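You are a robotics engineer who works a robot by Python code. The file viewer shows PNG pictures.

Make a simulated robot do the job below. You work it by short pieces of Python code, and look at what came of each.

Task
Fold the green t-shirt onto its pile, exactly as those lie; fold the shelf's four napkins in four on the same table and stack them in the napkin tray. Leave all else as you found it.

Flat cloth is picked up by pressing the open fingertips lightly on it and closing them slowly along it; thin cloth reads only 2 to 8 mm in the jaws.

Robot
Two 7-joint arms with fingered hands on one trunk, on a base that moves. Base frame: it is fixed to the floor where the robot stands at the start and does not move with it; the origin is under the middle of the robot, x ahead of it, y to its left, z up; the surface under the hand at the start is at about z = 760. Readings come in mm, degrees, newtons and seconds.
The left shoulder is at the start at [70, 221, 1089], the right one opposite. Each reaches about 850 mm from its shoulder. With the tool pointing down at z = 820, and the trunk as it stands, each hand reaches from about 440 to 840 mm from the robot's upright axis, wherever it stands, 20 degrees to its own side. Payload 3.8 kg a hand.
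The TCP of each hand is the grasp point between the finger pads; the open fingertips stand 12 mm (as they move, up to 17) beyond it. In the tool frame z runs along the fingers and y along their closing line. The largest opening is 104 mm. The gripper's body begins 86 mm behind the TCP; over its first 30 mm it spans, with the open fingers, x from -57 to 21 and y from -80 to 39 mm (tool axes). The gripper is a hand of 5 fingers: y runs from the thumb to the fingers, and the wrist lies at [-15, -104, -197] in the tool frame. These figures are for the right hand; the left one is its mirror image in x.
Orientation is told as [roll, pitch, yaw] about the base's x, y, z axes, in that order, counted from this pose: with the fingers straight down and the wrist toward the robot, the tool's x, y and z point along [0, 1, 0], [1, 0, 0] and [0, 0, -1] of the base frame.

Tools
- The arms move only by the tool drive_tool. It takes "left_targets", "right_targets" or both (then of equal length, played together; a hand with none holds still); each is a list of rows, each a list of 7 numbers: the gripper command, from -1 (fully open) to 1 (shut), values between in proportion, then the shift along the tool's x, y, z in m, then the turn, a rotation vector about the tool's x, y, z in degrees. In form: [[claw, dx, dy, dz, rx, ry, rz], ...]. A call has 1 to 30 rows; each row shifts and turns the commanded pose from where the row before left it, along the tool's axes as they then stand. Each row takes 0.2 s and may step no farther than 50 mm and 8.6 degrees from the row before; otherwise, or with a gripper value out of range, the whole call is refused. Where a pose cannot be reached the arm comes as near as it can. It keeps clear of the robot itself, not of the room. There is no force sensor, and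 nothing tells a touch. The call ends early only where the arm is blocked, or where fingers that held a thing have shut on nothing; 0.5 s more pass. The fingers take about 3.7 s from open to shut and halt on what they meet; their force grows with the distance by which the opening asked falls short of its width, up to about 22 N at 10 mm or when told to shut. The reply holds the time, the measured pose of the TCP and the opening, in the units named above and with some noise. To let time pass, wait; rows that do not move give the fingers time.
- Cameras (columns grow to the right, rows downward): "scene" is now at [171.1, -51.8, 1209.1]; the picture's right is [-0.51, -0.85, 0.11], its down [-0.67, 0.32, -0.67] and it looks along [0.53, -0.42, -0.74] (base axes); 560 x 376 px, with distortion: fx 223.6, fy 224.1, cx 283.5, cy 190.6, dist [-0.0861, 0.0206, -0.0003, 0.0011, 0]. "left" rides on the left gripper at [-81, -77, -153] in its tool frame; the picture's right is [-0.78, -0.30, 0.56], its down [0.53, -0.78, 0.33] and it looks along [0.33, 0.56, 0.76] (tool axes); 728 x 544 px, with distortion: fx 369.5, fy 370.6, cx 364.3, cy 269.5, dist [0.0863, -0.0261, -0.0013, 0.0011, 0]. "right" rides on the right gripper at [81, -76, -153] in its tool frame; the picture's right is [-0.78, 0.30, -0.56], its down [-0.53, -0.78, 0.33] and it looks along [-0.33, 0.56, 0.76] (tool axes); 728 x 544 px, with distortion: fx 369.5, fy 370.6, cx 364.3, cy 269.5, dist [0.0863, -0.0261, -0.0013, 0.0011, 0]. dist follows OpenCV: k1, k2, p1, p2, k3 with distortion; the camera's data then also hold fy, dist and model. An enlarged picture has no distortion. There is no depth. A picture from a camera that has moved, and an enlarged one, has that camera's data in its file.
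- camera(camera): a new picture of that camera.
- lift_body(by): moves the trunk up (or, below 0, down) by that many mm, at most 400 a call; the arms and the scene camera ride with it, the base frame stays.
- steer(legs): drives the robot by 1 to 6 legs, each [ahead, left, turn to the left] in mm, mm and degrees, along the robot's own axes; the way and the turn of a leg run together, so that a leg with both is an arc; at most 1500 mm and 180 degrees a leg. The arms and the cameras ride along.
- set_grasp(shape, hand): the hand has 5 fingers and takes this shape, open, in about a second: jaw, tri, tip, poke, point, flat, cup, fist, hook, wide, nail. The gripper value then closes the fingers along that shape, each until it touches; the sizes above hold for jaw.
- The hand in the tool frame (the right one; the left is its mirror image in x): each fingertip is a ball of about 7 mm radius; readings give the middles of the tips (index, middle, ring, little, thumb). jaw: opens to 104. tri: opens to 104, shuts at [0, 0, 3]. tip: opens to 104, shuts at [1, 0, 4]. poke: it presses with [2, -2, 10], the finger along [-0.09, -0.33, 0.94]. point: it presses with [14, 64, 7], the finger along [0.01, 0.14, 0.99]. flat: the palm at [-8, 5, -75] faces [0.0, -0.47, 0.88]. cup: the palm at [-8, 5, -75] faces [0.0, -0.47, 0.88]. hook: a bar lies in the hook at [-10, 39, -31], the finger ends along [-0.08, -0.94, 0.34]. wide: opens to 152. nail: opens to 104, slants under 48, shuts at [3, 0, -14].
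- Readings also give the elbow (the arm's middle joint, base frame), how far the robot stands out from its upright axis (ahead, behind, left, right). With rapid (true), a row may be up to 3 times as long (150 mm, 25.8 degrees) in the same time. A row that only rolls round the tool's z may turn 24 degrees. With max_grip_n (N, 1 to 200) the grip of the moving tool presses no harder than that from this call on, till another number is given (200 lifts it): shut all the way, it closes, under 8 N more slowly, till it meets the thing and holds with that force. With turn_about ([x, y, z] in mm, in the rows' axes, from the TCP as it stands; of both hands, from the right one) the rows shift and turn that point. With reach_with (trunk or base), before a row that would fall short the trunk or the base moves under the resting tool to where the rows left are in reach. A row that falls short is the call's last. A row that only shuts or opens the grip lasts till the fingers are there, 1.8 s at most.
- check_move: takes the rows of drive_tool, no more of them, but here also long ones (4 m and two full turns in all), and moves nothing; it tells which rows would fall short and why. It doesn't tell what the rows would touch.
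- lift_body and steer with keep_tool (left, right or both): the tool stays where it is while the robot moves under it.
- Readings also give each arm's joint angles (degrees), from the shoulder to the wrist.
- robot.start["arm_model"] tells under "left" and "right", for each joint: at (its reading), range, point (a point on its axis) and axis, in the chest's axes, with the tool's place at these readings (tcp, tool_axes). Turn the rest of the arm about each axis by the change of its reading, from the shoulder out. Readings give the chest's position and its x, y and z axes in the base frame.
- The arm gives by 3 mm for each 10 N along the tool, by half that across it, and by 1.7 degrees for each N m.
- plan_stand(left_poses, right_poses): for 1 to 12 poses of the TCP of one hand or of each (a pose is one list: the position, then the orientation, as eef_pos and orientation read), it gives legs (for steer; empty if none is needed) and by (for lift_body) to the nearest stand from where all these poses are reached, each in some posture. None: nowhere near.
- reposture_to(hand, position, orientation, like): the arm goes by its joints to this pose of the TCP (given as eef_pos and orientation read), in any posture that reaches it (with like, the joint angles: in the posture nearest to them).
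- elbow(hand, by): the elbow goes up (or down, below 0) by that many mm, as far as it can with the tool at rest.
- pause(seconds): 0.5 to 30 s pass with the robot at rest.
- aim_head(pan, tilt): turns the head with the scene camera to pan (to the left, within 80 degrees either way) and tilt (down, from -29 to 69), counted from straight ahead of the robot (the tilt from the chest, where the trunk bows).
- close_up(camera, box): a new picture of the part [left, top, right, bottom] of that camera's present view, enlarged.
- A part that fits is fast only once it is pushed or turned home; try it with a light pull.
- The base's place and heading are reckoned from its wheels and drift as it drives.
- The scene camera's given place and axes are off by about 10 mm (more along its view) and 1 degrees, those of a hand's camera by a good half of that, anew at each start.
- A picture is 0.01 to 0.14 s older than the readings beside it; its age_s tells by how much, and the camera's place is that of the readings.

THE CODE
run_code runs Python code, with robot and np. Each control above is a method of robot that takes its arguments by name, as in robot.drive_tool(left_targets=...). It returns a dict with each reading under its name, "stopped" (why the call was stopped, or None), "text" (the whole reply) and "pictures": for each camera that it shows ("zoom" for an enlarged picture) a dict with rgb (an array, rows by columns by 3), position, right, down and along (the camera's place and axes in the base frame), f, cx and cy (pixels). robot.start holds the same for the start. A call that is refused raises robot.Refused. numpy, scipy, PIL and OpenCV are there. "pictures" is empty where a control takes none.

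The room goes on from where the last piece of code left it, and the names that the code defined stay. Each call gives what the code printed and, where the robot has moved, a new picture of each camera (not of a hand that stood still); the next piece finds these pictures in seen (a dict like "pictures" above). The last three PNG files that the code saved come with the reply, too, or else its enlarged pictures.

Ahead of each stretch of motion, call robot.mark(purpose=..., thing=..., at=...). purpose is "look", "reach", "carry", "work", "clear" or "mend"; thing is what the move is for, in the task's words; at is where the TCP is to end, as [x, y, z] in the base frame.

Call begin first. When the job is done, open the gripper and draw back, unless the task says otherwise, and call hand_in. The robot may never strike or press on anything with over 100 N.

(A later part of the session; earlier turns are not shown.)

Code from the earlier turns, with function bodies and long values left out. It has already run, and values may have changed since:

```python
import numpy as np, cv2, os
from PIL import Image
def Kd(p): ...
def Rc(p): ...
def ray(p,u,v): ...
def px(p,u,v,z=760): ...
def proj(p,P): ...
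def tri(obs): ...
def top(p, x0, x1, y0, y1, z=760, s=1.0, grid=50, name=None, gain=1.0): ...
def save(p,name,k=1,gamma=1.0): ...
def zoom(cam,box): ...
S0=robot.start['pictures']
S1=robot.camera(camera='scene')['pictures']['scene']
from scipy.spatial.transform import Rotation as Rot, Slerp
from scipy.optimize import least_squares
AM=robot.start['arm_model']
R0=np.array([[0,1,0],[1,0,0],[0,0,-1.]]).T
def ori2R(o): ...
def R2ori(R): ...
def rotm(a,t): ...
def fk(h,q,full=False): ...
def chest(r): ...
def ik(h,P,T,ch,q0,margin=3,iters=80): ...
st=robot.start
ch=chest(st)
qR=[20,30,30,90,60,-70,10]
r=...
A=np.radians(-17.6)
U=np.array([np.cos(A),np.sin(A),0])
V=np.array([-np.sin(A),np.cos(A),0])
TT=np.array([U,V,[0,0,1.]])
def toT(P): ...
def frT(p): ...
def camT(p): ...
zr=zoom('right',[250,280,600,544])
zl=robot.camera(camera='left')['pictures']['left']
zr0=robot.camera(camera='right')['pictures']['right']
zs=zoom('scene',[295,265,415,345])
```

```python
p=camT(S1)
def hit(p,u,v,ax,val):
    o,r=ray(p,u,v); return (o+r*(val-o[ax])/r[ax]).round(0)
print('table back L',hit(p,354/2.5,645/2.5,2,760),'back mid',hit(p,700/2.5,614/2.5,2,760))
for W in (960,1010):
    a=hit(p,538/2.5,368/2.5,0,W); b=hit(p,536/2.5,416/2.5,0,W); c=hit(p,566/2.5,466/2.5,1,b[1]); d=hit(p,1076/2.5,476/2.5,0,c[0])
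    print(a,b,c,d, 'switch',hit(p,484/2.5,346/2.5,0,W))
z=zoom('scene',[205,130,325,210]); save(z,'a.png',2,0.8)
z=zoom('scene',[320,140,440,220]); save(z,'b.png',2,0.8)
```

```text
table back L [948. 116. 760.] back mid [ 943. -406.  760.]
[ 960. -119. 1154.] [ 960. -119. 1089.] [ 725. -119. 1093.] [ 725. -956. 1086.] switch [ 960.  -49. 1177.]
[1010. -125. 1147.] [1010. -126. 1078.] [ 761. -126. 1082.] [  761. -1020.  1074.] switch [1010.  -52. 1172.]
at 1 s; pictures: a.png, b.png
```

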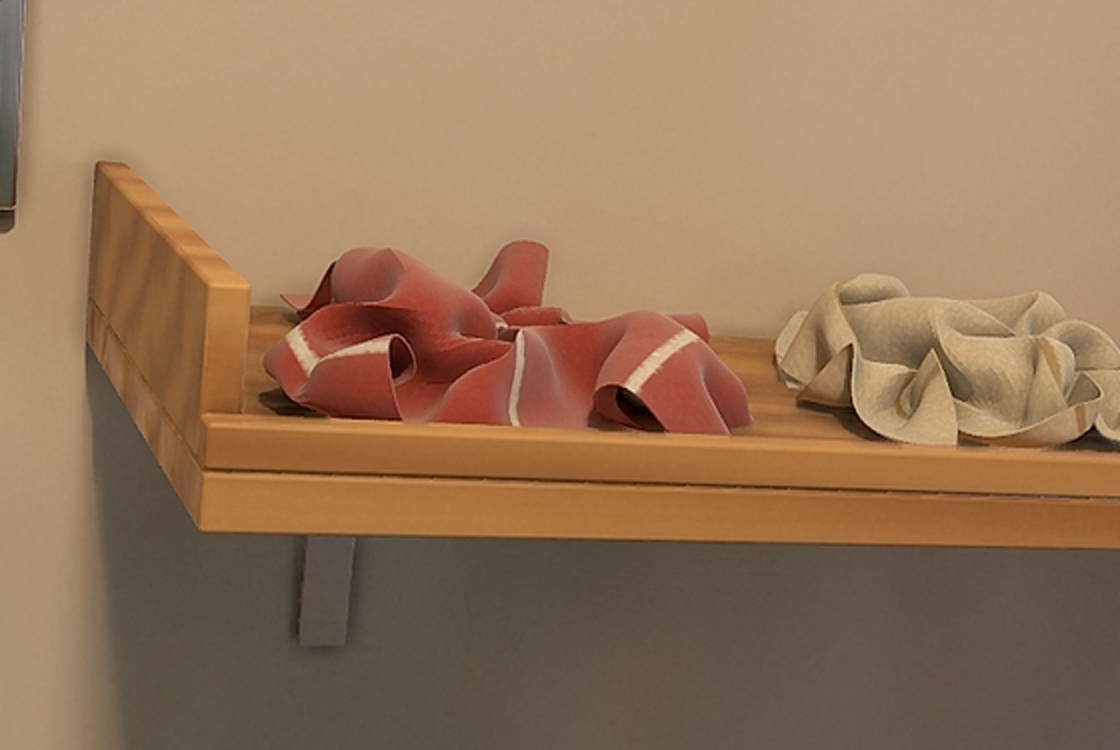

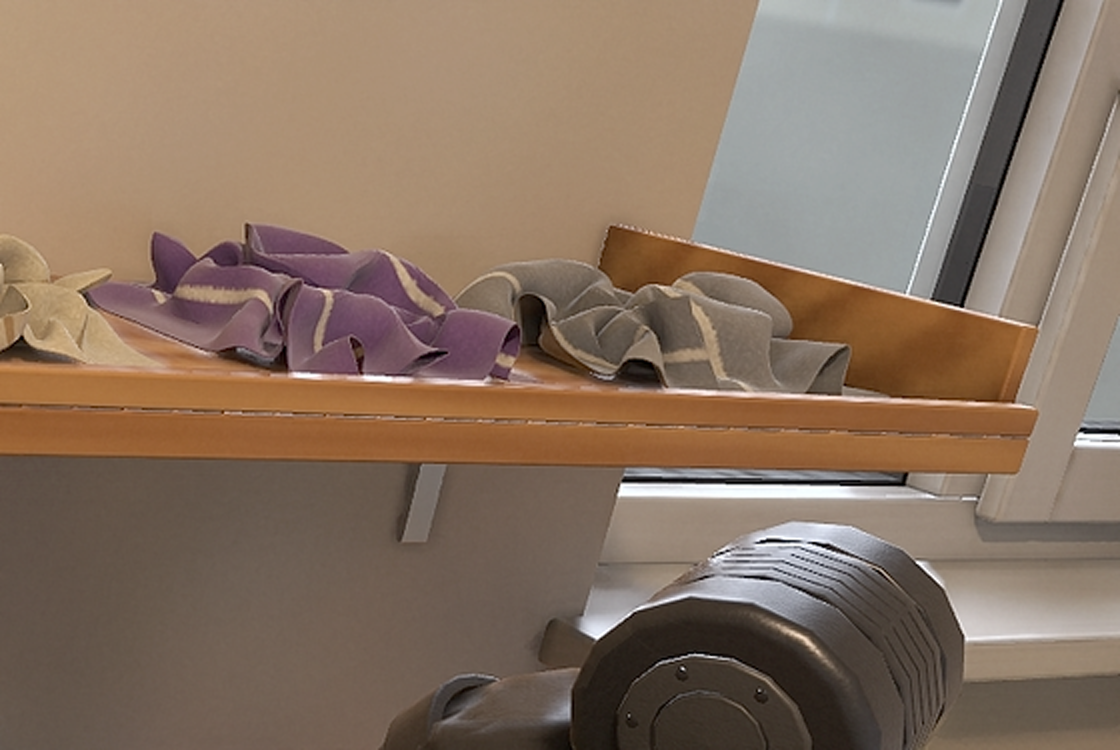

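```python
def greenmask(im):
    f=cv2.GaussianBlur(im.astype(np.float32),(0,0),0.8)
    return (f[...,1]-f[...,0])/(f[...,1]+f[...,0]+10)
def corners(p,eps=2.0,k=4):
    g=cv2.resize(greenmask(p['rgb']),None,fx=k,fy=k,interpolation=cv2.INTER_CUBIC)
    m=(g>-0.08).astype(np.uint8)
    m&=(cv2.resize(p['rgb'].astype(np.float32).sum(2),None,fx=k,fy=k)>110).astype(np.uint8)
    cs,_=cv2.findContours(m,cv2.RETR_EXTERNAL,cv2.CHAIN_APPROX_NONE)
    out=[]
    for c in sorted(cs,key=cv2.contourArea)[::-1][:2]:
        a=cv2.approxPolyDP(c,eps*k,True)[:,0]
        out.append((a+0.5)/k-0.5)
    return out
Z1=zoom('scene',[120,235,345,376])
for nm,p,e in (('Z1',Z1,2),('S0',S0['scene'],1.2),('R',zr0,2.5),('L',zl,2.5)):
    print(nm)
    for c in corners(p,e):
        print([(round(u,1),round(v,1),tuple(px(camT(p),u,v)[:2].round().astype(int).tolist())) for u,v in c.tolist()])
save(Z1,'a.png',2)
def mark(p,pts,name,k=2,gamma=0.6):
    im=(255*(p['rgb']/255.)**gamma).astype(np.uint8);im=cv2.resize(im,None,fx=k,fy=k,interpolation=cv2.INTER_CUBIC)
    for u,v in proj(p,pts): cv2.circle(im,(int((u+.5)*k),int((v+.5)*k)),4,(255,0,0),1)
    Image.fromarray(im).save(name)
def tips(r,h): return np.array(r[h+'_eef_pos'])+np.array(r[h+'_fingertips'])@ori2R(r[h+'_orientation']).T
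Z2=zoom('scene',[290,225,410,310]);mark(Z2,tips(st,'right'),'b.png')
Z3=zoom('scene',[60,285,180,375]);mark(Z3,tips(st,'left'),'c.png')
```

```text
Z1
[(445.1, 83.9, (783, -413)), (388.6, 71.4, (833, -335)), (307.1, 60.4, (890, -215)), (274.1, 69.9, (876, -160)), (240.1, 67.9, (892, -111)), (141.4, 107.4, (833, 20)), (74.4, 140.1, (791, 90)), (75.1, 144.9, (782, 88)), (117.6, 188.4, (703, 37)), (152.6, 173.9, (714, 3)), (155.1, 175.4, (711, 1)), (148.6, 374.4, (506, 0)), (335.6, 374.4, (457, -140)), (516.1, 302.9, (458, -324)), (516.9, 299.6, (460, -326)), (435.1, 162.1, (641, -325)), (427.9, 156.6, (652, -320)), (427.4, 149.1, (664, -325)), (414.9, 127.4, (705, -325)), (416.4, 124.6, (710, -329)), (440.6, 125.1, (700, -363))]
[(559.4, 5.1, (977, -807)), (548.6, 3.6, (987, -785)), (556.6, -0.4, (1000, -819)), (545.1, -0.4, (1005, -789)), (547.4, 4.9, (982, -778)), (538.4, 5.1, (985, -754)), (539.9, 2.4, (996, -767)), (526.9, 2.6, (1000, -734)), (504.1, 9.9, (980, -659)), (491.1, 20.9, (944, -604)), (491.6, 29.9, (913, -585)), (557.6, 31.1, (882, -725)), (492.6, 33.1, (902, -580)), (501.6, 35.6, (891, -594)), (559.4, 35.1, (869, -718)), (559.4, 7.4, (967, -800)), (529.9, 7.1, (980, -728))]
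S0
[(559.4, -0.4, (-16315, 26600)), (501.6, -0.4, (-202774, 256926)), (490.6, 19.4, (6718, -8348)), (492.4, 20.9, (6327, -7952)), (521.9, 27.9, (5576, -8193)), (533.1, 27.6, (6015, -9303)), (534.6, 30.1, (5415, -8476)), (544.1, 30.9, (5489, -8979)), (544.1, 34.6, (4702, -7755)), (535.4, 45.1, (3238, -5250)), (538.1, 50.1, (2854, -4738)), (529.1, 56.9, (2387, -3854)), (526.1, 62.9, (2096, -3378)), (518.9, 69.9, (1819, -2870)), (514.9, 69.9, (1808, -2796)), (516.9, 61.4, (2124, -3259)), (512.4, 48.9, (2757, -4033)), (517.1, 52.6, (2556, -3858)), (519.1, 47.1, (2932, -4419)), (527.1, 46.6, (3038, -4753)), (527.6, 40.1, (3660, -5663)), (519.6, 35.9, (4068, -6009)), (501.1, 36.4, (3712, -5013)), (499.6, 35.4, (3803, -5088)), (500.6, 30.6, (4467, -5954)), (497.9, 27.4, (4964, -6488)), (488.4, 28.1, (4584, -5716)), (488.9, 31.4, (4114, -5174)), (491.1, 30.4, (4299, -5459)), (493.4, 33.1, (3971, -5126)), (492.1, 39.6, (3270, -4243)), (489.1, 43.1, (2959, -3803)), (504.4, 42.9, (3129, -4347)), (497.1, 44.1, (2961, -3974)), (505.4, 45.1, (2962, -4154)), (512.9, 53.1, (2502, -3701)), (513.1, 66.1, (1928, -2932)), (510.9, 72.6, (1716, -2614)), (512.6, 72.9, (1713, -2634)), (504.4, 78.1, (1558, -2320)), (505.1, 80.6, (1501, -2255)), (508.9, 79.1, (1542, -2356)), (514.6, 83.1, (1459, -2317)), (511.9, 84.9, (1418, -2228)), (513.1, 103.9, (1097, -1810)), (509.4, 107.6, (1046, -1706)), (514.1, 107.9, (1044, -1748)), (516.1, 110.1, (1016, -1730)), (514.9, 113.4, (977, -1665)), (518.4, 120.9, (896, -1585)), (525.9, 166.6, (557, -1165)), (529.4, 168.1, (547, -1174)), (528.4, 173.9, (518, -1126)), (530.1, 175.6, (509, -1123)), (532.6, 190.4, (442, -1041)), (537.9, 192.4, (430, -1054)), (530.6, 198.1, (413, -988)), (532.6, 199.9, (405, -987)), (529.1, 201.9, (400, -961)), (541.9, 201.4, (393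, -1021)), (533.1, 206.4, (382, -956)), (542.6, 209.4, (365, -981)), (536.6, 210.4, (366, -951)), (530.1, 208.1, (378, -934)), (528.1, 210.4, (372, -915)), (528.9, 217.6, (348, -885)), (523.6, 223.4, (334, -840)), (518.9, 224.4, (334, -818)), (516.4, 217.4, (357, -837)), (514.1, 216.1, (362, -833)), (494.1, 222.9, (355, -732)), (488.1, 227.9, (345, -694)), (487.6, 226.4, (349, -697)), (491.6, 223.1, (356, -722)), (484.1, 229.4, (343, -675)), (487.1, 232.4, (333, -676)), (498.1, 230.1, (332, -722)), (496.1, 233.4, (324, -704)), (508.6, 230.4, (324, -758)), (528.9, 229.4, (313, -836)), (479.6, 244.1, (307, -618)), (462.4, 254.4, (293, -541)), (423.4, 291.4, (240, -374)), (413.1, 314.1, (206, -323)), (419.1, 303.6, (221, -348)), (430.6, 293.6, (232, -388)), (455.1, 283.9, (236, -463)), (455.9, 286.9, (229, -460)), (486.4, 282.4, (219, -548)), (516.9, 282.4, (200, -632)), (559.4, 287.6, (164, -737)), (559.4, 230.1, (290, -947)), (557.9, 229.9, (292, -943)), (559.4, 229.6, (292, -949)), (559.4, 217.4, (328, -1009)), (556.6, 217.4, (330, -998)), (554.6, 214.1, (341, -1007)), (559.4, 216.1, (332, -1016)), (559.4, 207.4, (360, -1064)), (554.4, 207.9, (362, -1039)), (549.9, 202.9, (383, -1048)), (551.9, 199.6, (393, -1076)), (550.6, 194.4, (414, -1102)), (552.1, 190.6, (428, -1133)), (547.1, 189.4, (436, -1117)), (545.9, 184.9, (456, -1141)), (551.1, 185.6, (450, -1162)), (547.6, 183.1, (463, -1162)), (545.6, 173.4, (510, -1223)), (541.1, 166.1, (550, -1256)), (548.9, 165.4, (550, -1308)), (550.1, 161.6, (570, -1349)), (543.6, 164.6, (557, -1284)), (540.9, 160.6, (581, -1302)), (535.6, 134.9, (763, -1538)), (528.4, 112.1, (993, -1814)), (530.1, 103.1, (1113, -2006)), (527.1, 101.4, (1137, -2011)), (529.4, 96.6, (1213, -2146)), (527.9, 83.9, (1459, -2485)), (523.6, 81.6, (1505, -2496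)), (520.9, 74.6, (1680, -2706)), (527.6, 72.9, (1745, -2897)), (530.6, 75.1, (1685, -2853)), (529.1, 79.1, (1574, -2669)), (531.6, 78.1, (1604, -2748)), (533.9, 80.1, (1556, -2707)), (536.1, 94.6, (1251, -2279)), (533.6, 95.1, (1241, -2235)), (532.9, 97.6, (1199, -2163)), (536.9, 97.9, (1196, -2204)), (542.4, 93.4, (1277, -2393)), (559.4, 93.6, (1280, -2605)), (559.4, 84.1, (1484, -2947)), (556.6, 82.6, (1519, -2966)), (559.4, 80.1, (1586, -3118))]
[(198.4, 145.4, (791, 85)), (213.6, 160.9, (710, 39)), (224.4, 158.9, (715, 8)), (227.9, 160.6, (706, -2)), (235.1, 227.1, (470, -2)), (237.1, 229.6, (462, -6)), (356.1, 213.9, (459, -313)), (360.4, 211.9, (463, -328)), (328.1, 154.6, (701, -327)), (329.4, 152.4, (712, -336)), (338.9, 151.9, (712, -372)), (341.6, 139.1, (783, -414)), (339.1, 137.1, (796, -409)), (283.6, 124.9, (888, -219)), (271.9, 127.1, (875, -172)), (255.1, 125.6, (890, -112)), (222.1, 135.4, (838, 8))]
R
[(169.9, -0.4, (757, 52)), (164.4, 15.4, (735, 36)), (196.6, 39.9, (748, 3)), (196.9, 44.1, (744, -2)), (-0.4, 92.9, (547, -2)), (-0.4, 225.9, (478, -95)), (243.4, 447.6, (479, -344)), (366.9, 296.1, (687, -346)), (363.6, 298.1, (681, -344)), (362.6, 289.4, (689, -336)), (373.9, 283.6, (708, -342)), (374.6, 286.1, (706, -345)), (390.1, 267.9, (747, -346)), (394.4, 269.1, (752, -352)), (406.4, 292.9, (740, -385)), (452.9, 284.6, (822, -438)), (457.9, 280.6, (836, -442)), (445.1, 284.4, (809, -427)), (433.9, 280.9, (796, -409)), (430.9, 272.1, (803, -398)), (442.1, 260.1, (838, -402)), (439.9, 258.9, (836, -398)), (423.9, 270.6, (793, -388)), (414.1, 272.4, (776, -377)), (405.6, 263.9, (774, -360)), (406.6, 254.6, (788, -353)), (396.4, 256.4, (770, -343)), (386.1, 251.9, (761, -328)), (384.1, 244.6, (767, -319)), (406.1, 222.1, (831, -321)), (409.6, 224.9,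 (833, -328)), (417.4, 222.4, (850, -335)), (430.9, 209.1, (896, -338)), (400.9, 141.4, (945, -228)), (371.6, 114.6, (927, -169)), (355.1, 84.1, (942, -118)), (248.9, -0.4, (867, 36))]
[(504.4, 194.1, (1104, -432)), (501.9, 198.9, (1086, -433)), (534.9, 237.4, (1095, -537)), (727.4, 440.6, (1197, -1242)), (727.4, 289.1, (1906, -1355)), (650.6, 235.1, (1617, -898)), (584.6, 198.1, (1400, -623)), (534.4, 185.4, (1227, -482)), (518.6, 187.1, (1167, -451))]
L
[(561.6, -0.4, (912, -84)), (478.1, 80.4, (864, 22)), (444.1, 117.1, (835, 72)), (437.9, 128.9, (821, 83)), (490.1, 163.4, (734, 30)), (519.9, 141.4, (746, -5)), (523.1, 143.1, (742, -7)), (596.9, 385.6, (482, -6)), (727.4, 376.4, (481, -83)), (727.4, -0.4, (796, -190))]
[(241.4, 182.6, (932, 492)), (224.9, 177.6, (973, 549)), (204.1, 179.4, (1005, 625)), (156.9, 198.4, (1041, 822)), (58.4, 267.4, (1010, 1343)), (13.4, 310.9, (935, 1618)), (-0.4, 319.6, (930, 1731)), (-0.4, 396.6, (642, 1448)), (27.9, 433.9, (527, 1164)), (121.9, 336.4, (689, 835)), (247.1, 192.9, (898, 471)), (243.1, 202.1, (881, 481)), (131.1, 334.4, (686, 798)), (30.9, 443.1, (505, 1130)), (41.6, 468.1, (453, 1034)), (138.4, 354.1, (637, 751)), (176.1, 304.1, (715, 651)), (179.1, 291.6, (741, 649)), (185.9, 291.9, (734, 625)), (255.1, 201.4, (867, 446)), (252.1, 192.6, (892, 456))]
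at 1 s; pictures: a.png, b.png, c.png
```

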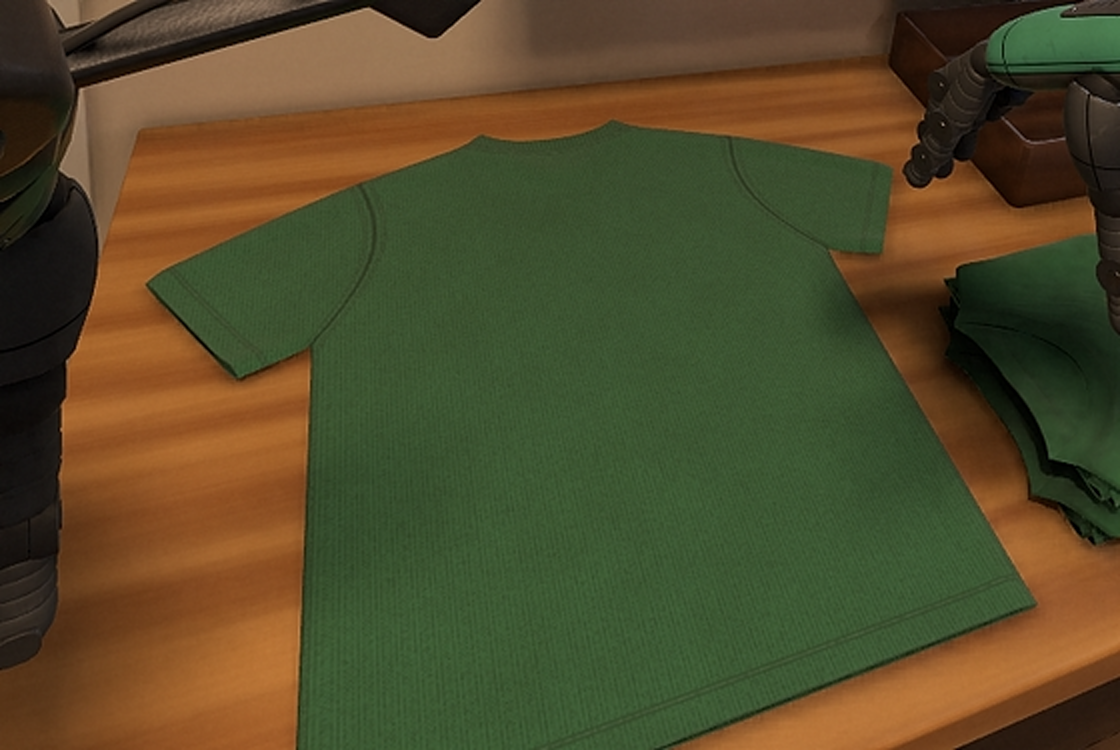

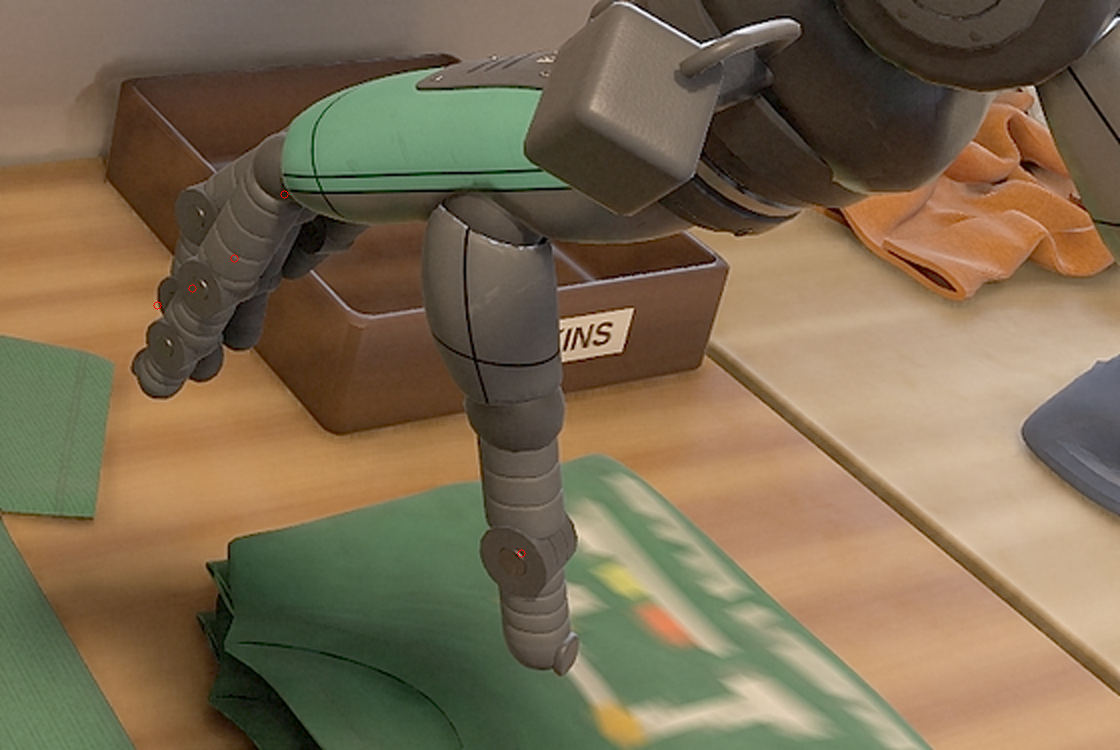

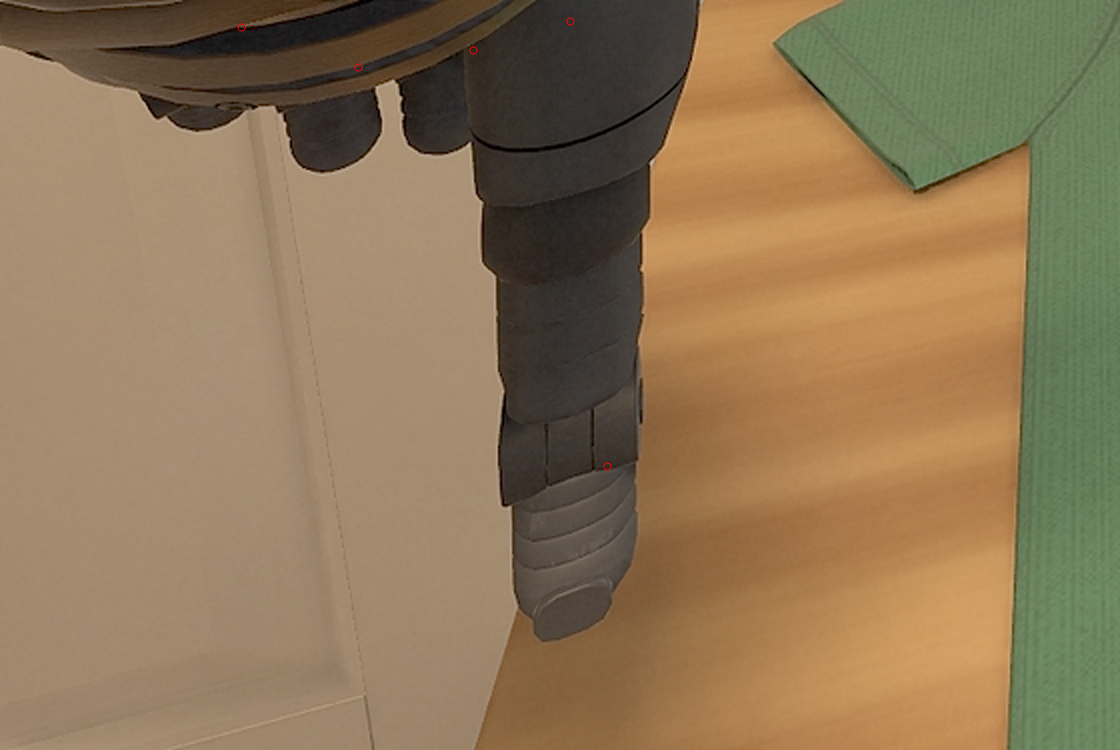

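```python
Z4=zoom('right',[290,200,530,530]);mark(Z4,tips(st,'right'),'a.png',k=2)
Z5=zoom('left',[220,180,460,510]);mark(Z5,tips(st,'left'),'b.png',k=2)
```

```text
at 1 s; pictures: a.png, b.png
```

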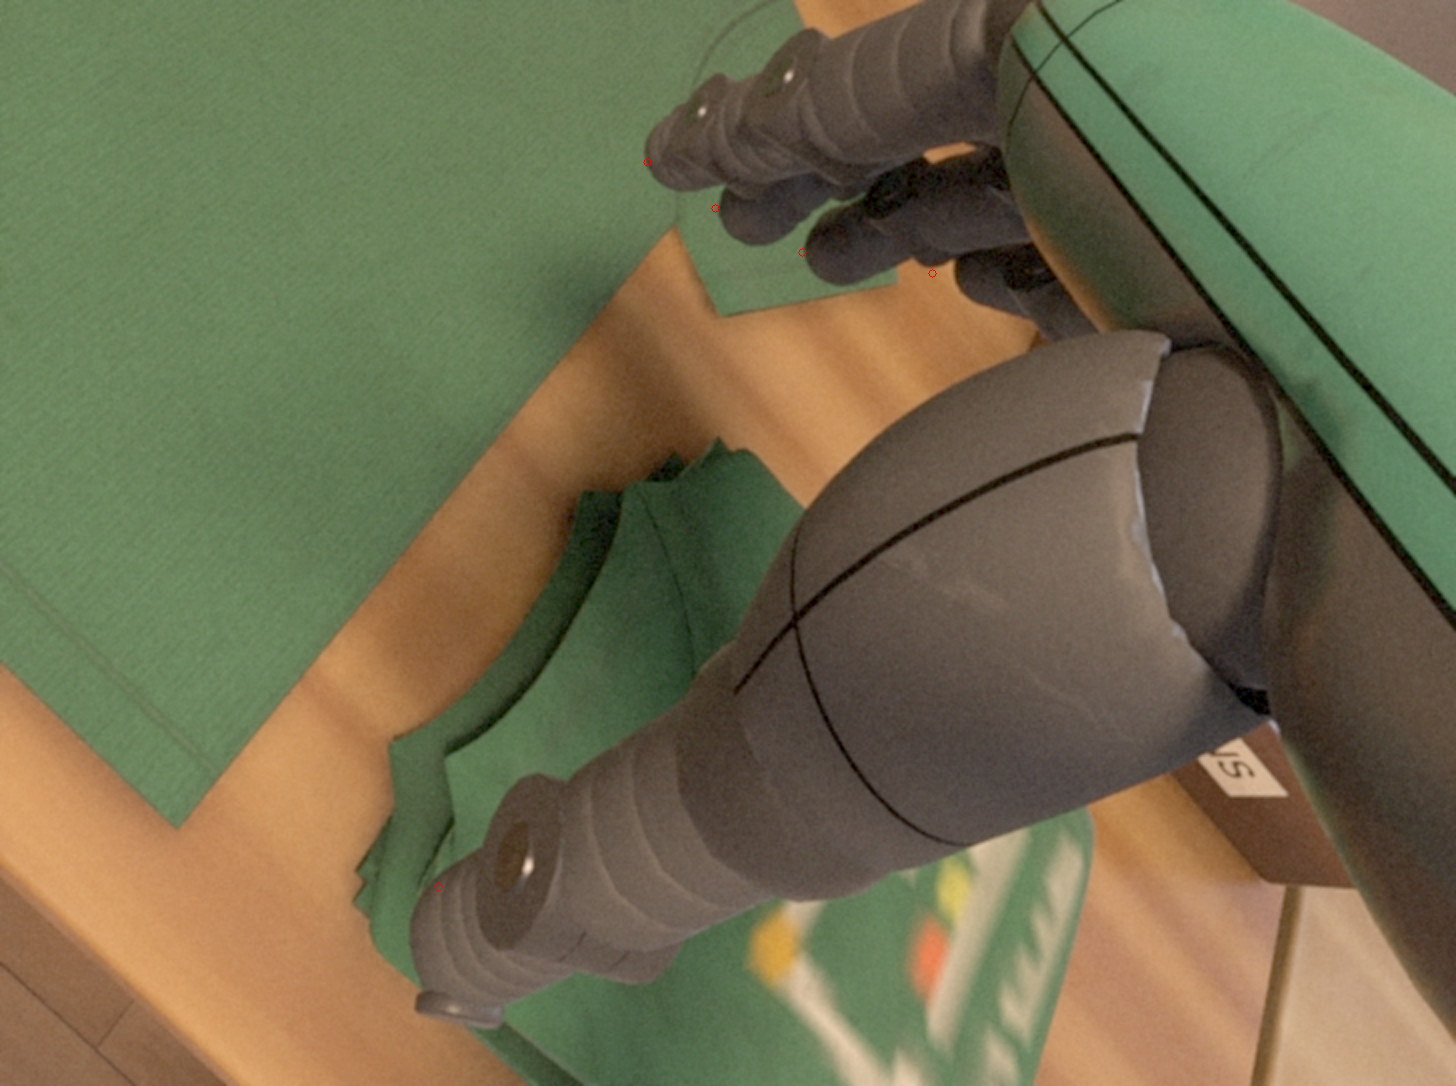

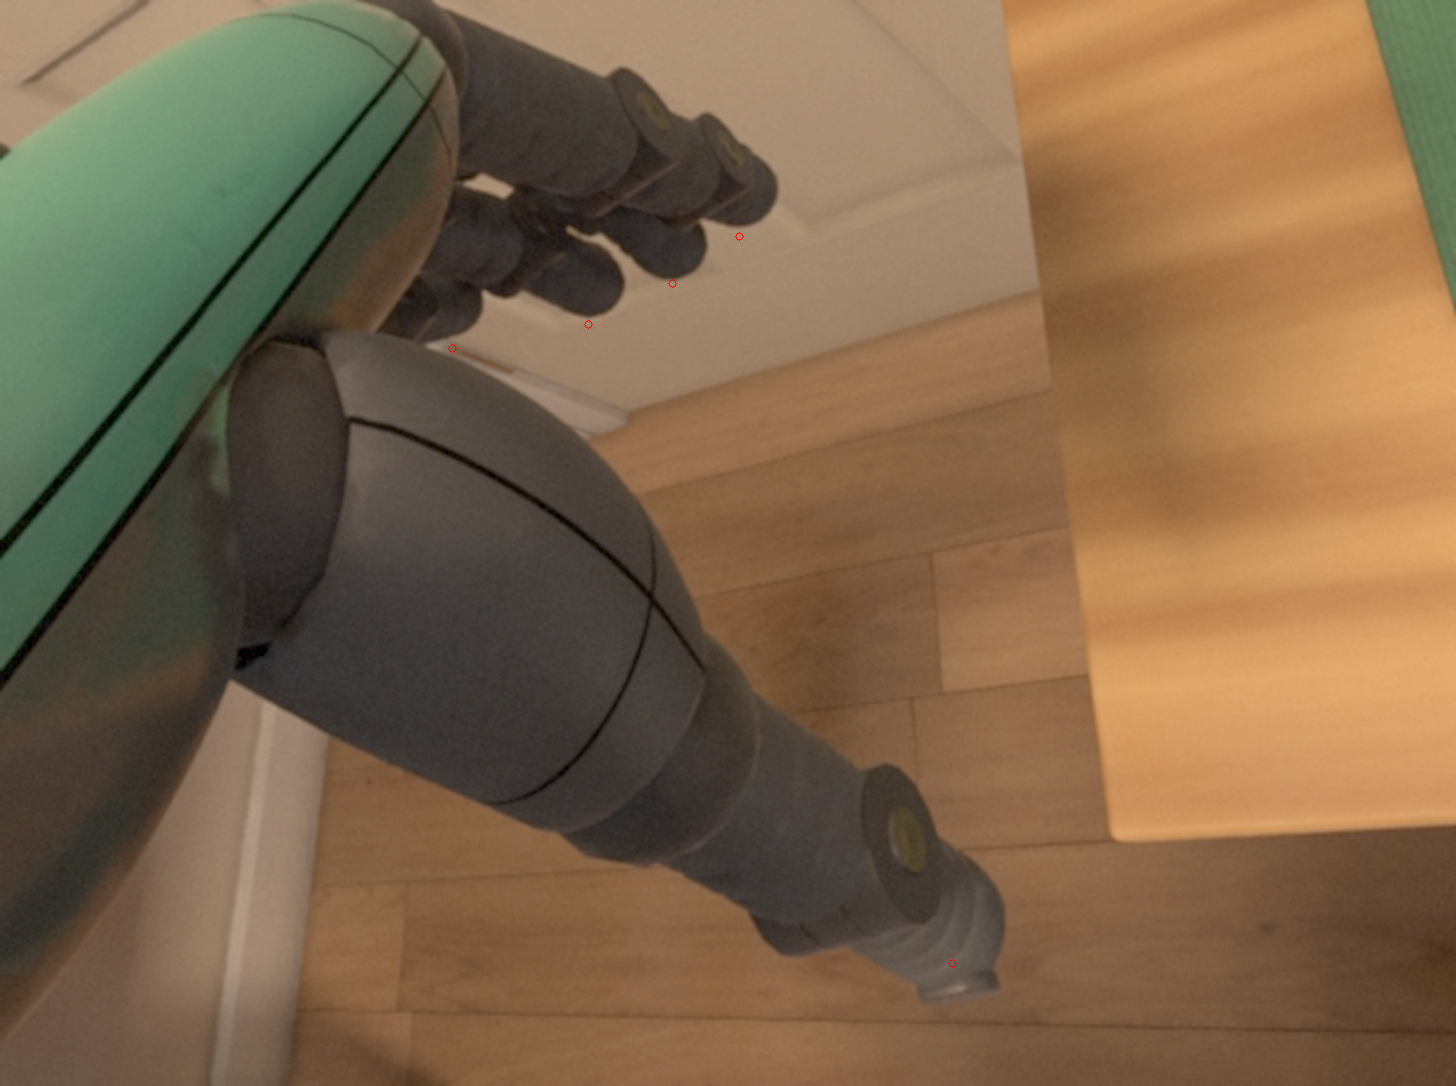

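```python
CAL={c:np.zeros(6) for c in ('scene','left','right')}
def fix(p,cam,x=None):
    x=CAL[cam] if x is None else x
    R=Rc(p);R=Rot.from_matrix(R.T).as_matrix().T
    q=dict(p);q['position']=np.array(p['position'],float)+R.T@x[:3]
    R2=(R.T@Rot.from_rotvec(np.radians(x[3:])).as_matrix()).T
    q['right'],q['down'],q['along']=R2
    return q
h2=lambda u,v:(u/2-.25,v/2-.25)
OBS=[] # cam,pic,name,(u,v),sigma_px
def add(cam,p,d,sig,half=False):
    for k,uv in d.items(): OBS.append((cam,p,k,h2(*uv) if half else uv,sig))
add('scene',Z1,dict(sLu=(146,286),sLl=(241,379),aL=(312,346),nL=(481,134),nR=(614,120),sRu=(892,167),sRl=(882,254),aR=(829,249),hR=(1036,604),tBL=(139,129)),1.0,True)
add('scene',S0['scene'],dict(hL=(235.5,230.7),hR=(361,213),sLu=(197.5,146),nL=(255,125.4),nR=(283.6,124.7),aL=(227.7,158.5),tFL=(180,252.5)),0.8)
add('right',zr0,dict(hR=(243.4,447.9),nR=(401.2,140.5),nL=(355.3,82.5),aL=(199.5,42),sLl=(163.8,15.5)),1.2)
add('right',Z4,dict(aR=(674,228),sRl=(720,317),hR=(178,829),sRu=(897,283)),1.5,True)
add('left',zl,dict(sLu=(437.5,129),sLl=(490.3,163.8),aL=(522.7,141.5),hL=(596.5,386.5),tFL=(456,433),tBL=(408,53)),1.2)
NOM=np.array([[6,58.5,3],[-10.6,59,4],[-28.2,59.7,0],[-43,57,-19],[0,-59.3,2]])
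def tipsN(r,h): return np.array(r[h+'_eef_pos'])+(NOM*([-1,1,1] if h=='left' else 1))@ori2R(r[h+'_orientation']).T
TIP=[]
def addt(cam,p,h,r,d,sig):
    for i,uv in d.items(): TIP.append((cam,p,h,tipsN(r,h)[i],h2(*uv),sig))
addt('right',Z4,'right',st,{0:(680,155),1:(757,207),2:(843,247),3:(990,272),4:(468,948)},2.5)
addt('left',Z5,'left',st,{0:(742,188),1:(670,241),2:(587,279),3:(446,300),4:(950,922)},2.5)
addt('scene',Z2,'right',st,{0:(156,378),1:(203,363),2:(242,331),4:(535,643)},2.5)
addt('scene',Z3,'left',st,{2:(335,128),1:(442,113),4:(570,580)},4)
def ba():
    names=sorted({o[2] for o in OBS});init={}
    for c,p,k,uv,s in OBS: init[k]=px(p,*uv)[:2]
    cams=['scene','left','right']
    x0=np.r_[np.zeros(18),760,np.zeros(6),np.concatenate([init[k] for k in names])]
    def res(x):
        cal={c:x[6*i:6*i+6] for i,c in enumerate(cams)};z=x[18];off={'left':x[19:22],'right':x[22:25]}
        P={k:np.r_[x[25+2*i:27+2*i],z+(0 if k[0]=='t' else 2)] for i,k in enumerate(names)}
        def F(c,p):
            q=fix(p,c,cal[c])
            if c!='scene': q['position']=q['position']+off[c]
            return q
        r=[(proj(F(c,p),P[k])[0]-uv)/s for c,p,k,uv,s in OBS]
        r+=[(proj(F(c,p),X+off[h])[0]-uv)/s for c,p,h,X,uv,s in TIP]
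        r+=[cal['scene']/[10,10,15,1,1,1],cal['left']/[5,5,8,.6,.6,.6],cal['right']/[5,5,8,.6,.6,.6],x[19:25]/2.5,[(z-760)/10]]
        return np.concatenate(r)
    s=least_squares(res,x0,loss='soft_l1');x=s.x
    for i,c in enumerate(cams): CAL[c]=x[6*i:6*i+6];print(c,CAL[c].round(2))
    cov=np.linalg.inv(s.jac.T@s.jac)
    print('z',x[18],np.sqrt(cov[18,18]),'off',x[19:25].round(1),'cost',s.cost,len(s.fun))
    return {k:toT(np.r_[x[25+2*i:27+2*i],x[18]]).round(1) for i,k in enumerate(names)},s
PT,s=ba();print(PT);print(s.fun.round(1))
```

```text
scene [-2.4  -8.71  6.14  0.66  0.07 -0.2 ]
left [-0.98  5.95  2.9  -0.31  0.22 -0.82]
right [-3.18  0.85 12.91  0.17 -0.51  0.24]
z 754.0069255873426 4.551853528757604 off [-0.2 -0.1  1.8 -0.9  0.8 -2.8] cost 14.881188201244932 123
{'aL': array([743.2,  -3.1, 754. ]), 'aR': array([ 742.8, -341.2,  754. ]), 'hL': array([478.3,  -4.7, 754. ]), 'hR': array([ 480.1, -338.6,  754. ]), 'nL': array([ 931.5, -117.5,  754. ]), 'nR': array([ 930.5, -225. ,  754. ]), 'sLl': array([729.6,  32.8, 754. ]), 'sLu': array([817.5,  89.8, 754. ]), 'sRl': array([ 729.6, -377.5,  754. ]), 'sRu': array([ 820.4, -434.3,  754. ]), 'tBL': array([991.7, 119.2, 754. ]), 'tFL': array([447.2, 119.7, 754. ])}
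[ 0.4 -0.1 -0.3 -0.3  0.1  0.2 -0.7  0.6 -0.1  0.1  0.3 -0.  -0.2 -0.2
  0.3  0.3 -0.5  0.2  0.2  0.   0.7  0.8  0.9  0.6 -0.4  0.1  0.5 -0.7
 -0.7 -0.6 -0.1  0.2 -0.4 -1.4  0.2  0.9  0.   0.7  0.4  0.3 -0.3  0.1
 -0.2 -0.4  0.1 -0.4 -0.1  0.2  0.1 -0.7 -0.1 -0.2 -0.3  0.3  1.3  0.1
 -0.2 -0.8 -0.2 -0.2  0.2  0.4 -0.4  0.1  0.5 -0.4 -0.8 -0.   0.3  0.7
 -0.2  0.2 -0.1 -0.1 -0.1 -0.   0.5 -0.3 -0.4  0.4  0.7  0.  -0.4  0.1
  0.9  0.  -0.9 -0.3 -0.4 -0.4  0.3 -0.1 -1.   1.   0.5  0.6  0.3 -1.3
 -0.2 -0.9  0.4  0.7  0.1 -0.2 -0.2  1.2  0.4 -0.5  0.4 -1.4 -0.6  0.2
  1.6  0.3 -0.8  0.4 -0.1 -0.   0.7 -0.4  0.3 -1.1 -0.6]
at 1 s; pictures: none, as the robot has not moved
```

```python
LAST=dict(r) if isinstance(r,dict) and 'left_eef_pos' in r else None
def upd(r):
    global LAST
    LAST=r
    if r.get('stopped'): print('STOPPED:',r['stopped'])
    return r
upd(st)
# world (table) frame <-> base frame, with a correction for wheel drift
DR=np.array([0.,0.,0.])  # du,dv,dheading
def W_R(): return Rot.from_euler('z',17.6+DR[2],degrees=True).as_matrix()
def toW(P): return np.array(P,float)@W_R().T+[DR[0],DR[1],0]
def frW(P): return (np.array(P,float)-[DR[0],DR[1],0])@W_R()
def camW(p,cam):
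    q=fix(p,cam)
    q['position']=toW(q['position'])
    for k in ('right','down','along'): q[k]=W_R()@q[k]
    return q
def baseW():
    x,y,h=LAST['robot x, y, heading'];p=toW([x,y,0]);return np.array([p[0],p[1],h+17.6+DR[2]])
def leg_to(u,v,hd):
    b=baseW();th=np.radians(hd-b[2]);d=np.array([u-b[0],v-b[1]]);a=-(np.radians(b[2])+th/2)
    d=np.array([[np.cos(a),-np.sin(a)],[np.sin(a),np.cos(a)]])@d
    if abs(th)>1e-4: d=d*(th/2)/np.sin(th/2)
    return [round(float(d[0]),1),round(float(d[1]),1),round(float(np.degrees(th)),1)]
def poseW(h,r=None):
    r=r or LAST
    return toW(r[h+'_eef_pos']),W_R()@ori2R(r[h+'_orientation'])
def show(r=None):
    r=r or LAST
    for h in ('left','right'):
        P,T=poseW(h,r);print(h,P.round(1),R2ori(T).round(1),'w',r[h+'_width'],'q',np.round(r[h+'_joint angles']).astype(int).tolist())
    print('base',baseW().round(1),'chest',toW(r['chest position']).round(0),'pitch',round(np.degrees(np.arcsin(-r['chest axes'][0][2])),1),'travel',r['trunk travel left (down, up)'],'t',r['time_s'])
leg=leg_to(160,-171.5,0);print(leg)
robot.mark(purpose='reach',thing='green t-shirt',at=frW([650,-250,980]).round().tolist())
upd(robot.steer(legs=[leg]));upd(robot.aim_head(pan=0,tilt=35));show();print(LAST['stands out'])
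```

```text
[133.1, -194.8, -17.4]
left [ 650.7 -254.   980.6] [ 0.3  0.  -0.3] w 103.8 q [108, 13, -81, 102, 61, -97, 85]
right [ 558.  -619.5  963. ] [-0.3  0.  -0.5] w 103.6 q [-2, 55, 50, 126, 69, -97, 8]
base [ 160.2 -169.4   -0.3] chest [ 191. -174. 1097.] pitch 12.0 travel [-173.0, 283.0] t 5.2
[570.0, 380.0, 320.0, 540.0]
at 5 s; pictures: scene, right, left
```

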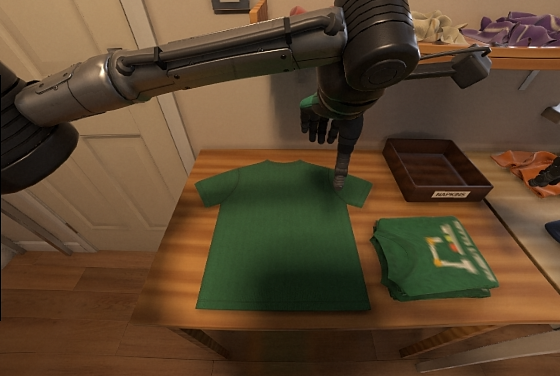

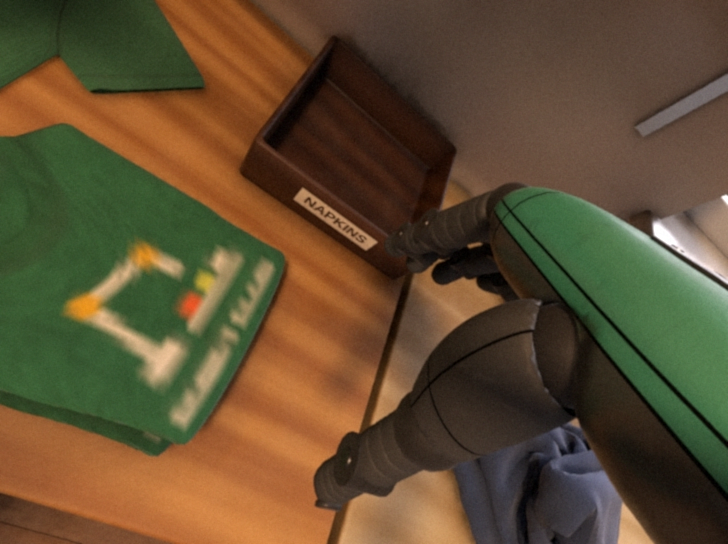

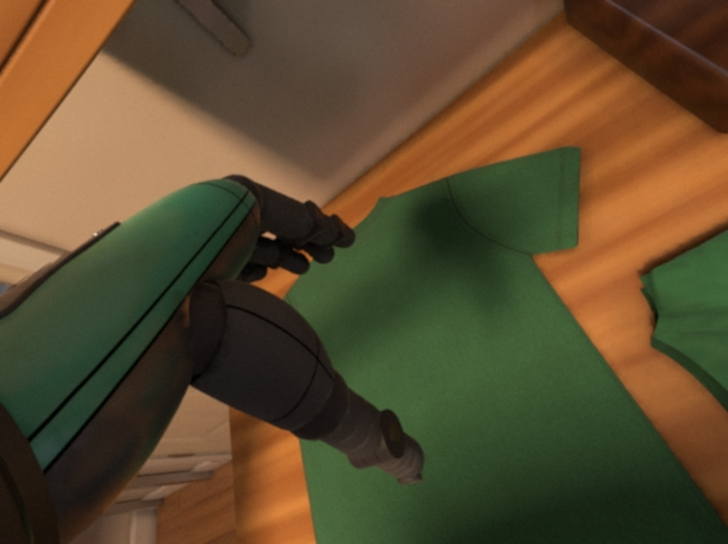

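```python
P2=dict(seen)
Za=zoom('scene',[165,140,425,320]);Zb=zoom('scene',[355,205,505,305]);Zc=zoom('scene',[360,205,420,305])
top(camW(Za,'scene'),430,1010,-480,130,z=756,s=1.6,name='a.png',gain=1.6)
top(camW(P2['right'],'right'),430,1010,-800,-300,z=756,s=1.6,name='b.png',gain=1.6)
save(Zb,'c.png',2,0.6)
```

```text
at 5 s; pictures: a.png, b.png, c.png
```

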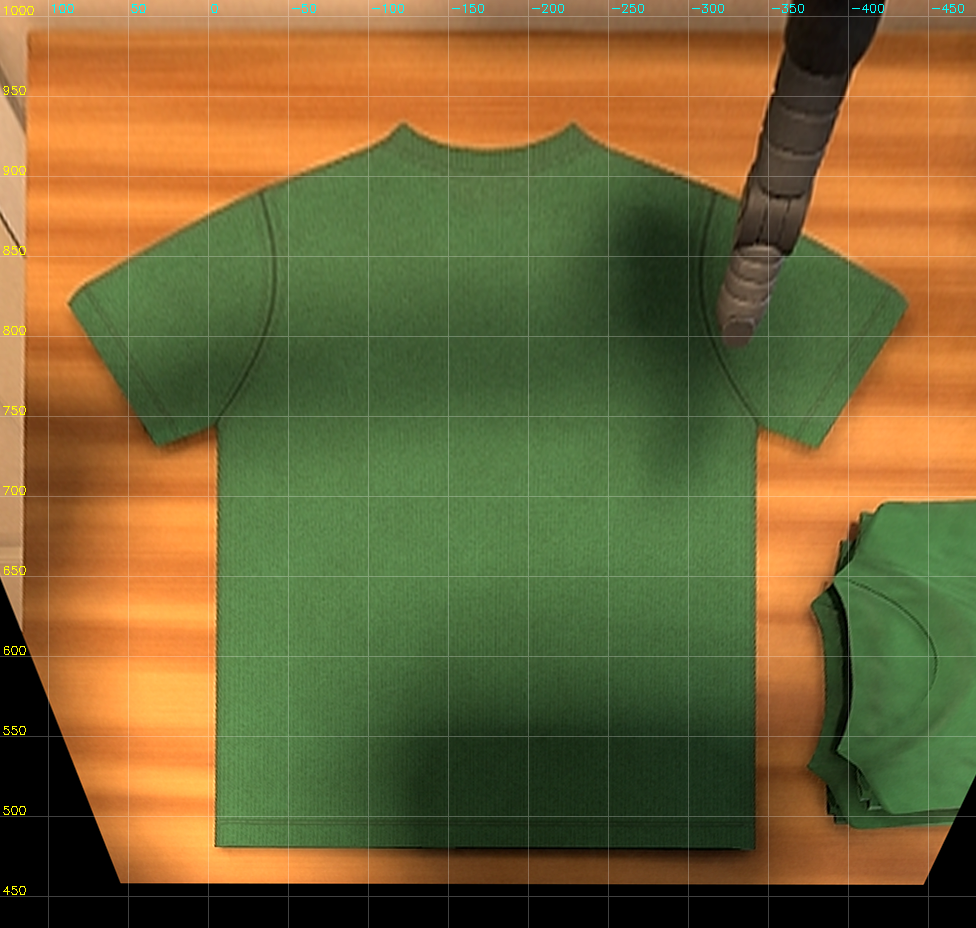

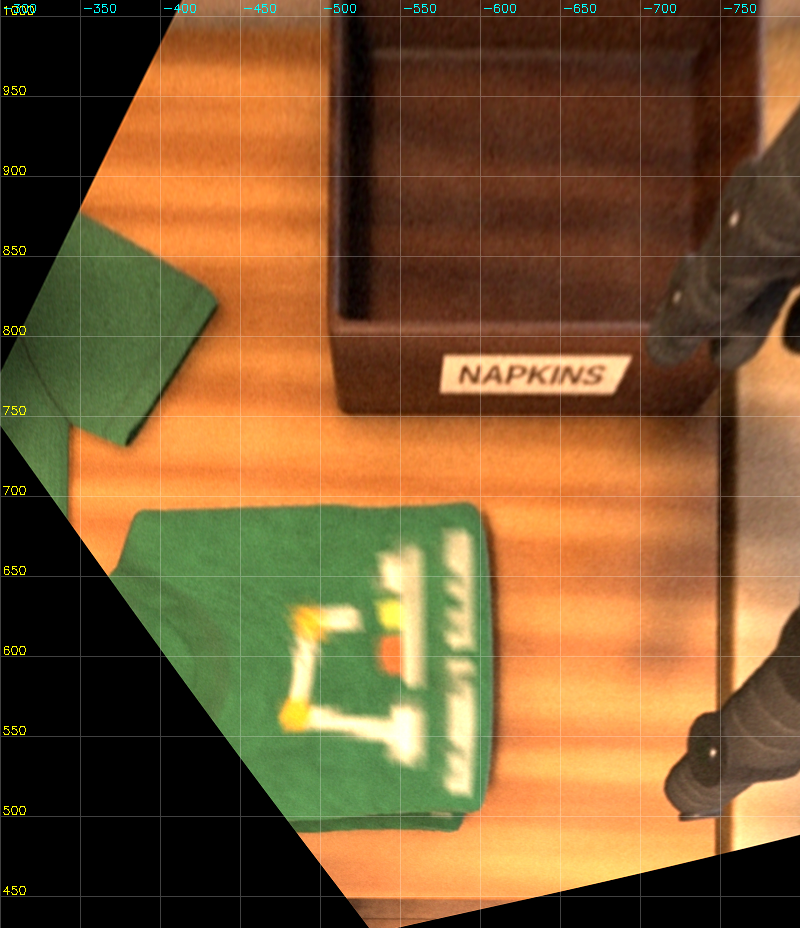

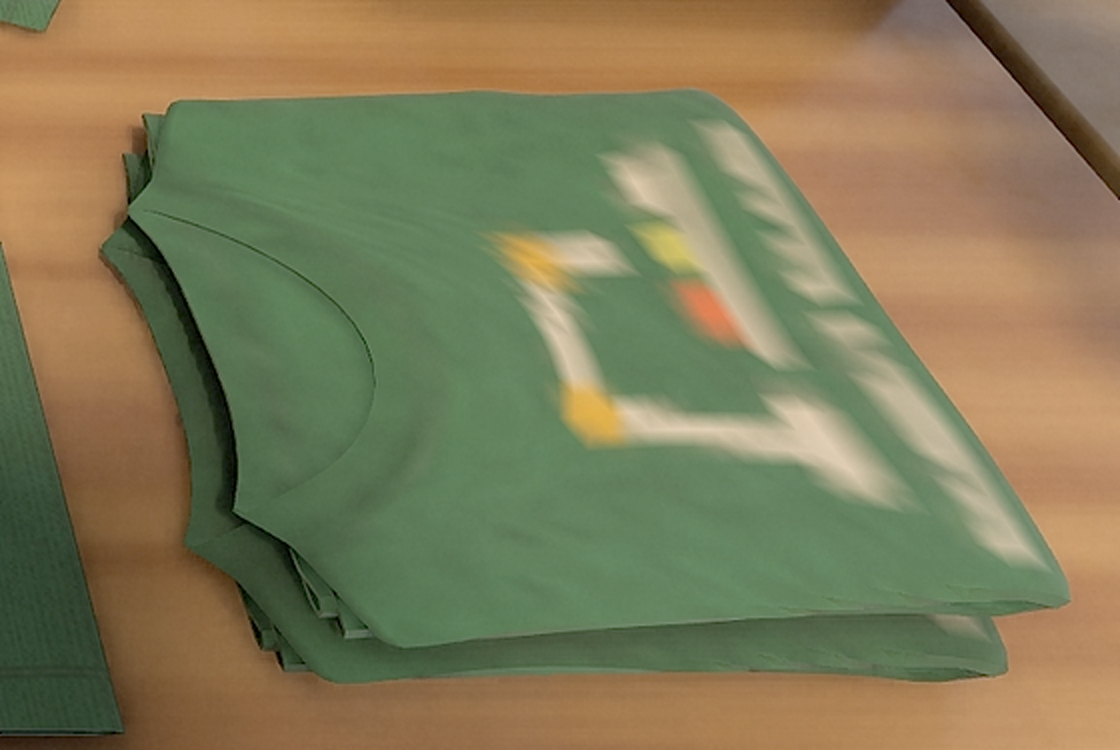

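```python
z=zoom('scene',[370,275,430,310]);im=z['rgb'];save(im[20:260,120:460],'a.png',3.5,0.55);print(z['f'],im.shape)
z=zoom('left',[620,240,728,400]);save(z,'b.png',1.6,0.55)
z=zoom('right',[60,360,240,480]);save(z,'c.png',1.6,0.55)
```

```text
1891.0 (375, 560, 3)
at 5 s; pictures: a.png, b.png, c.png
```

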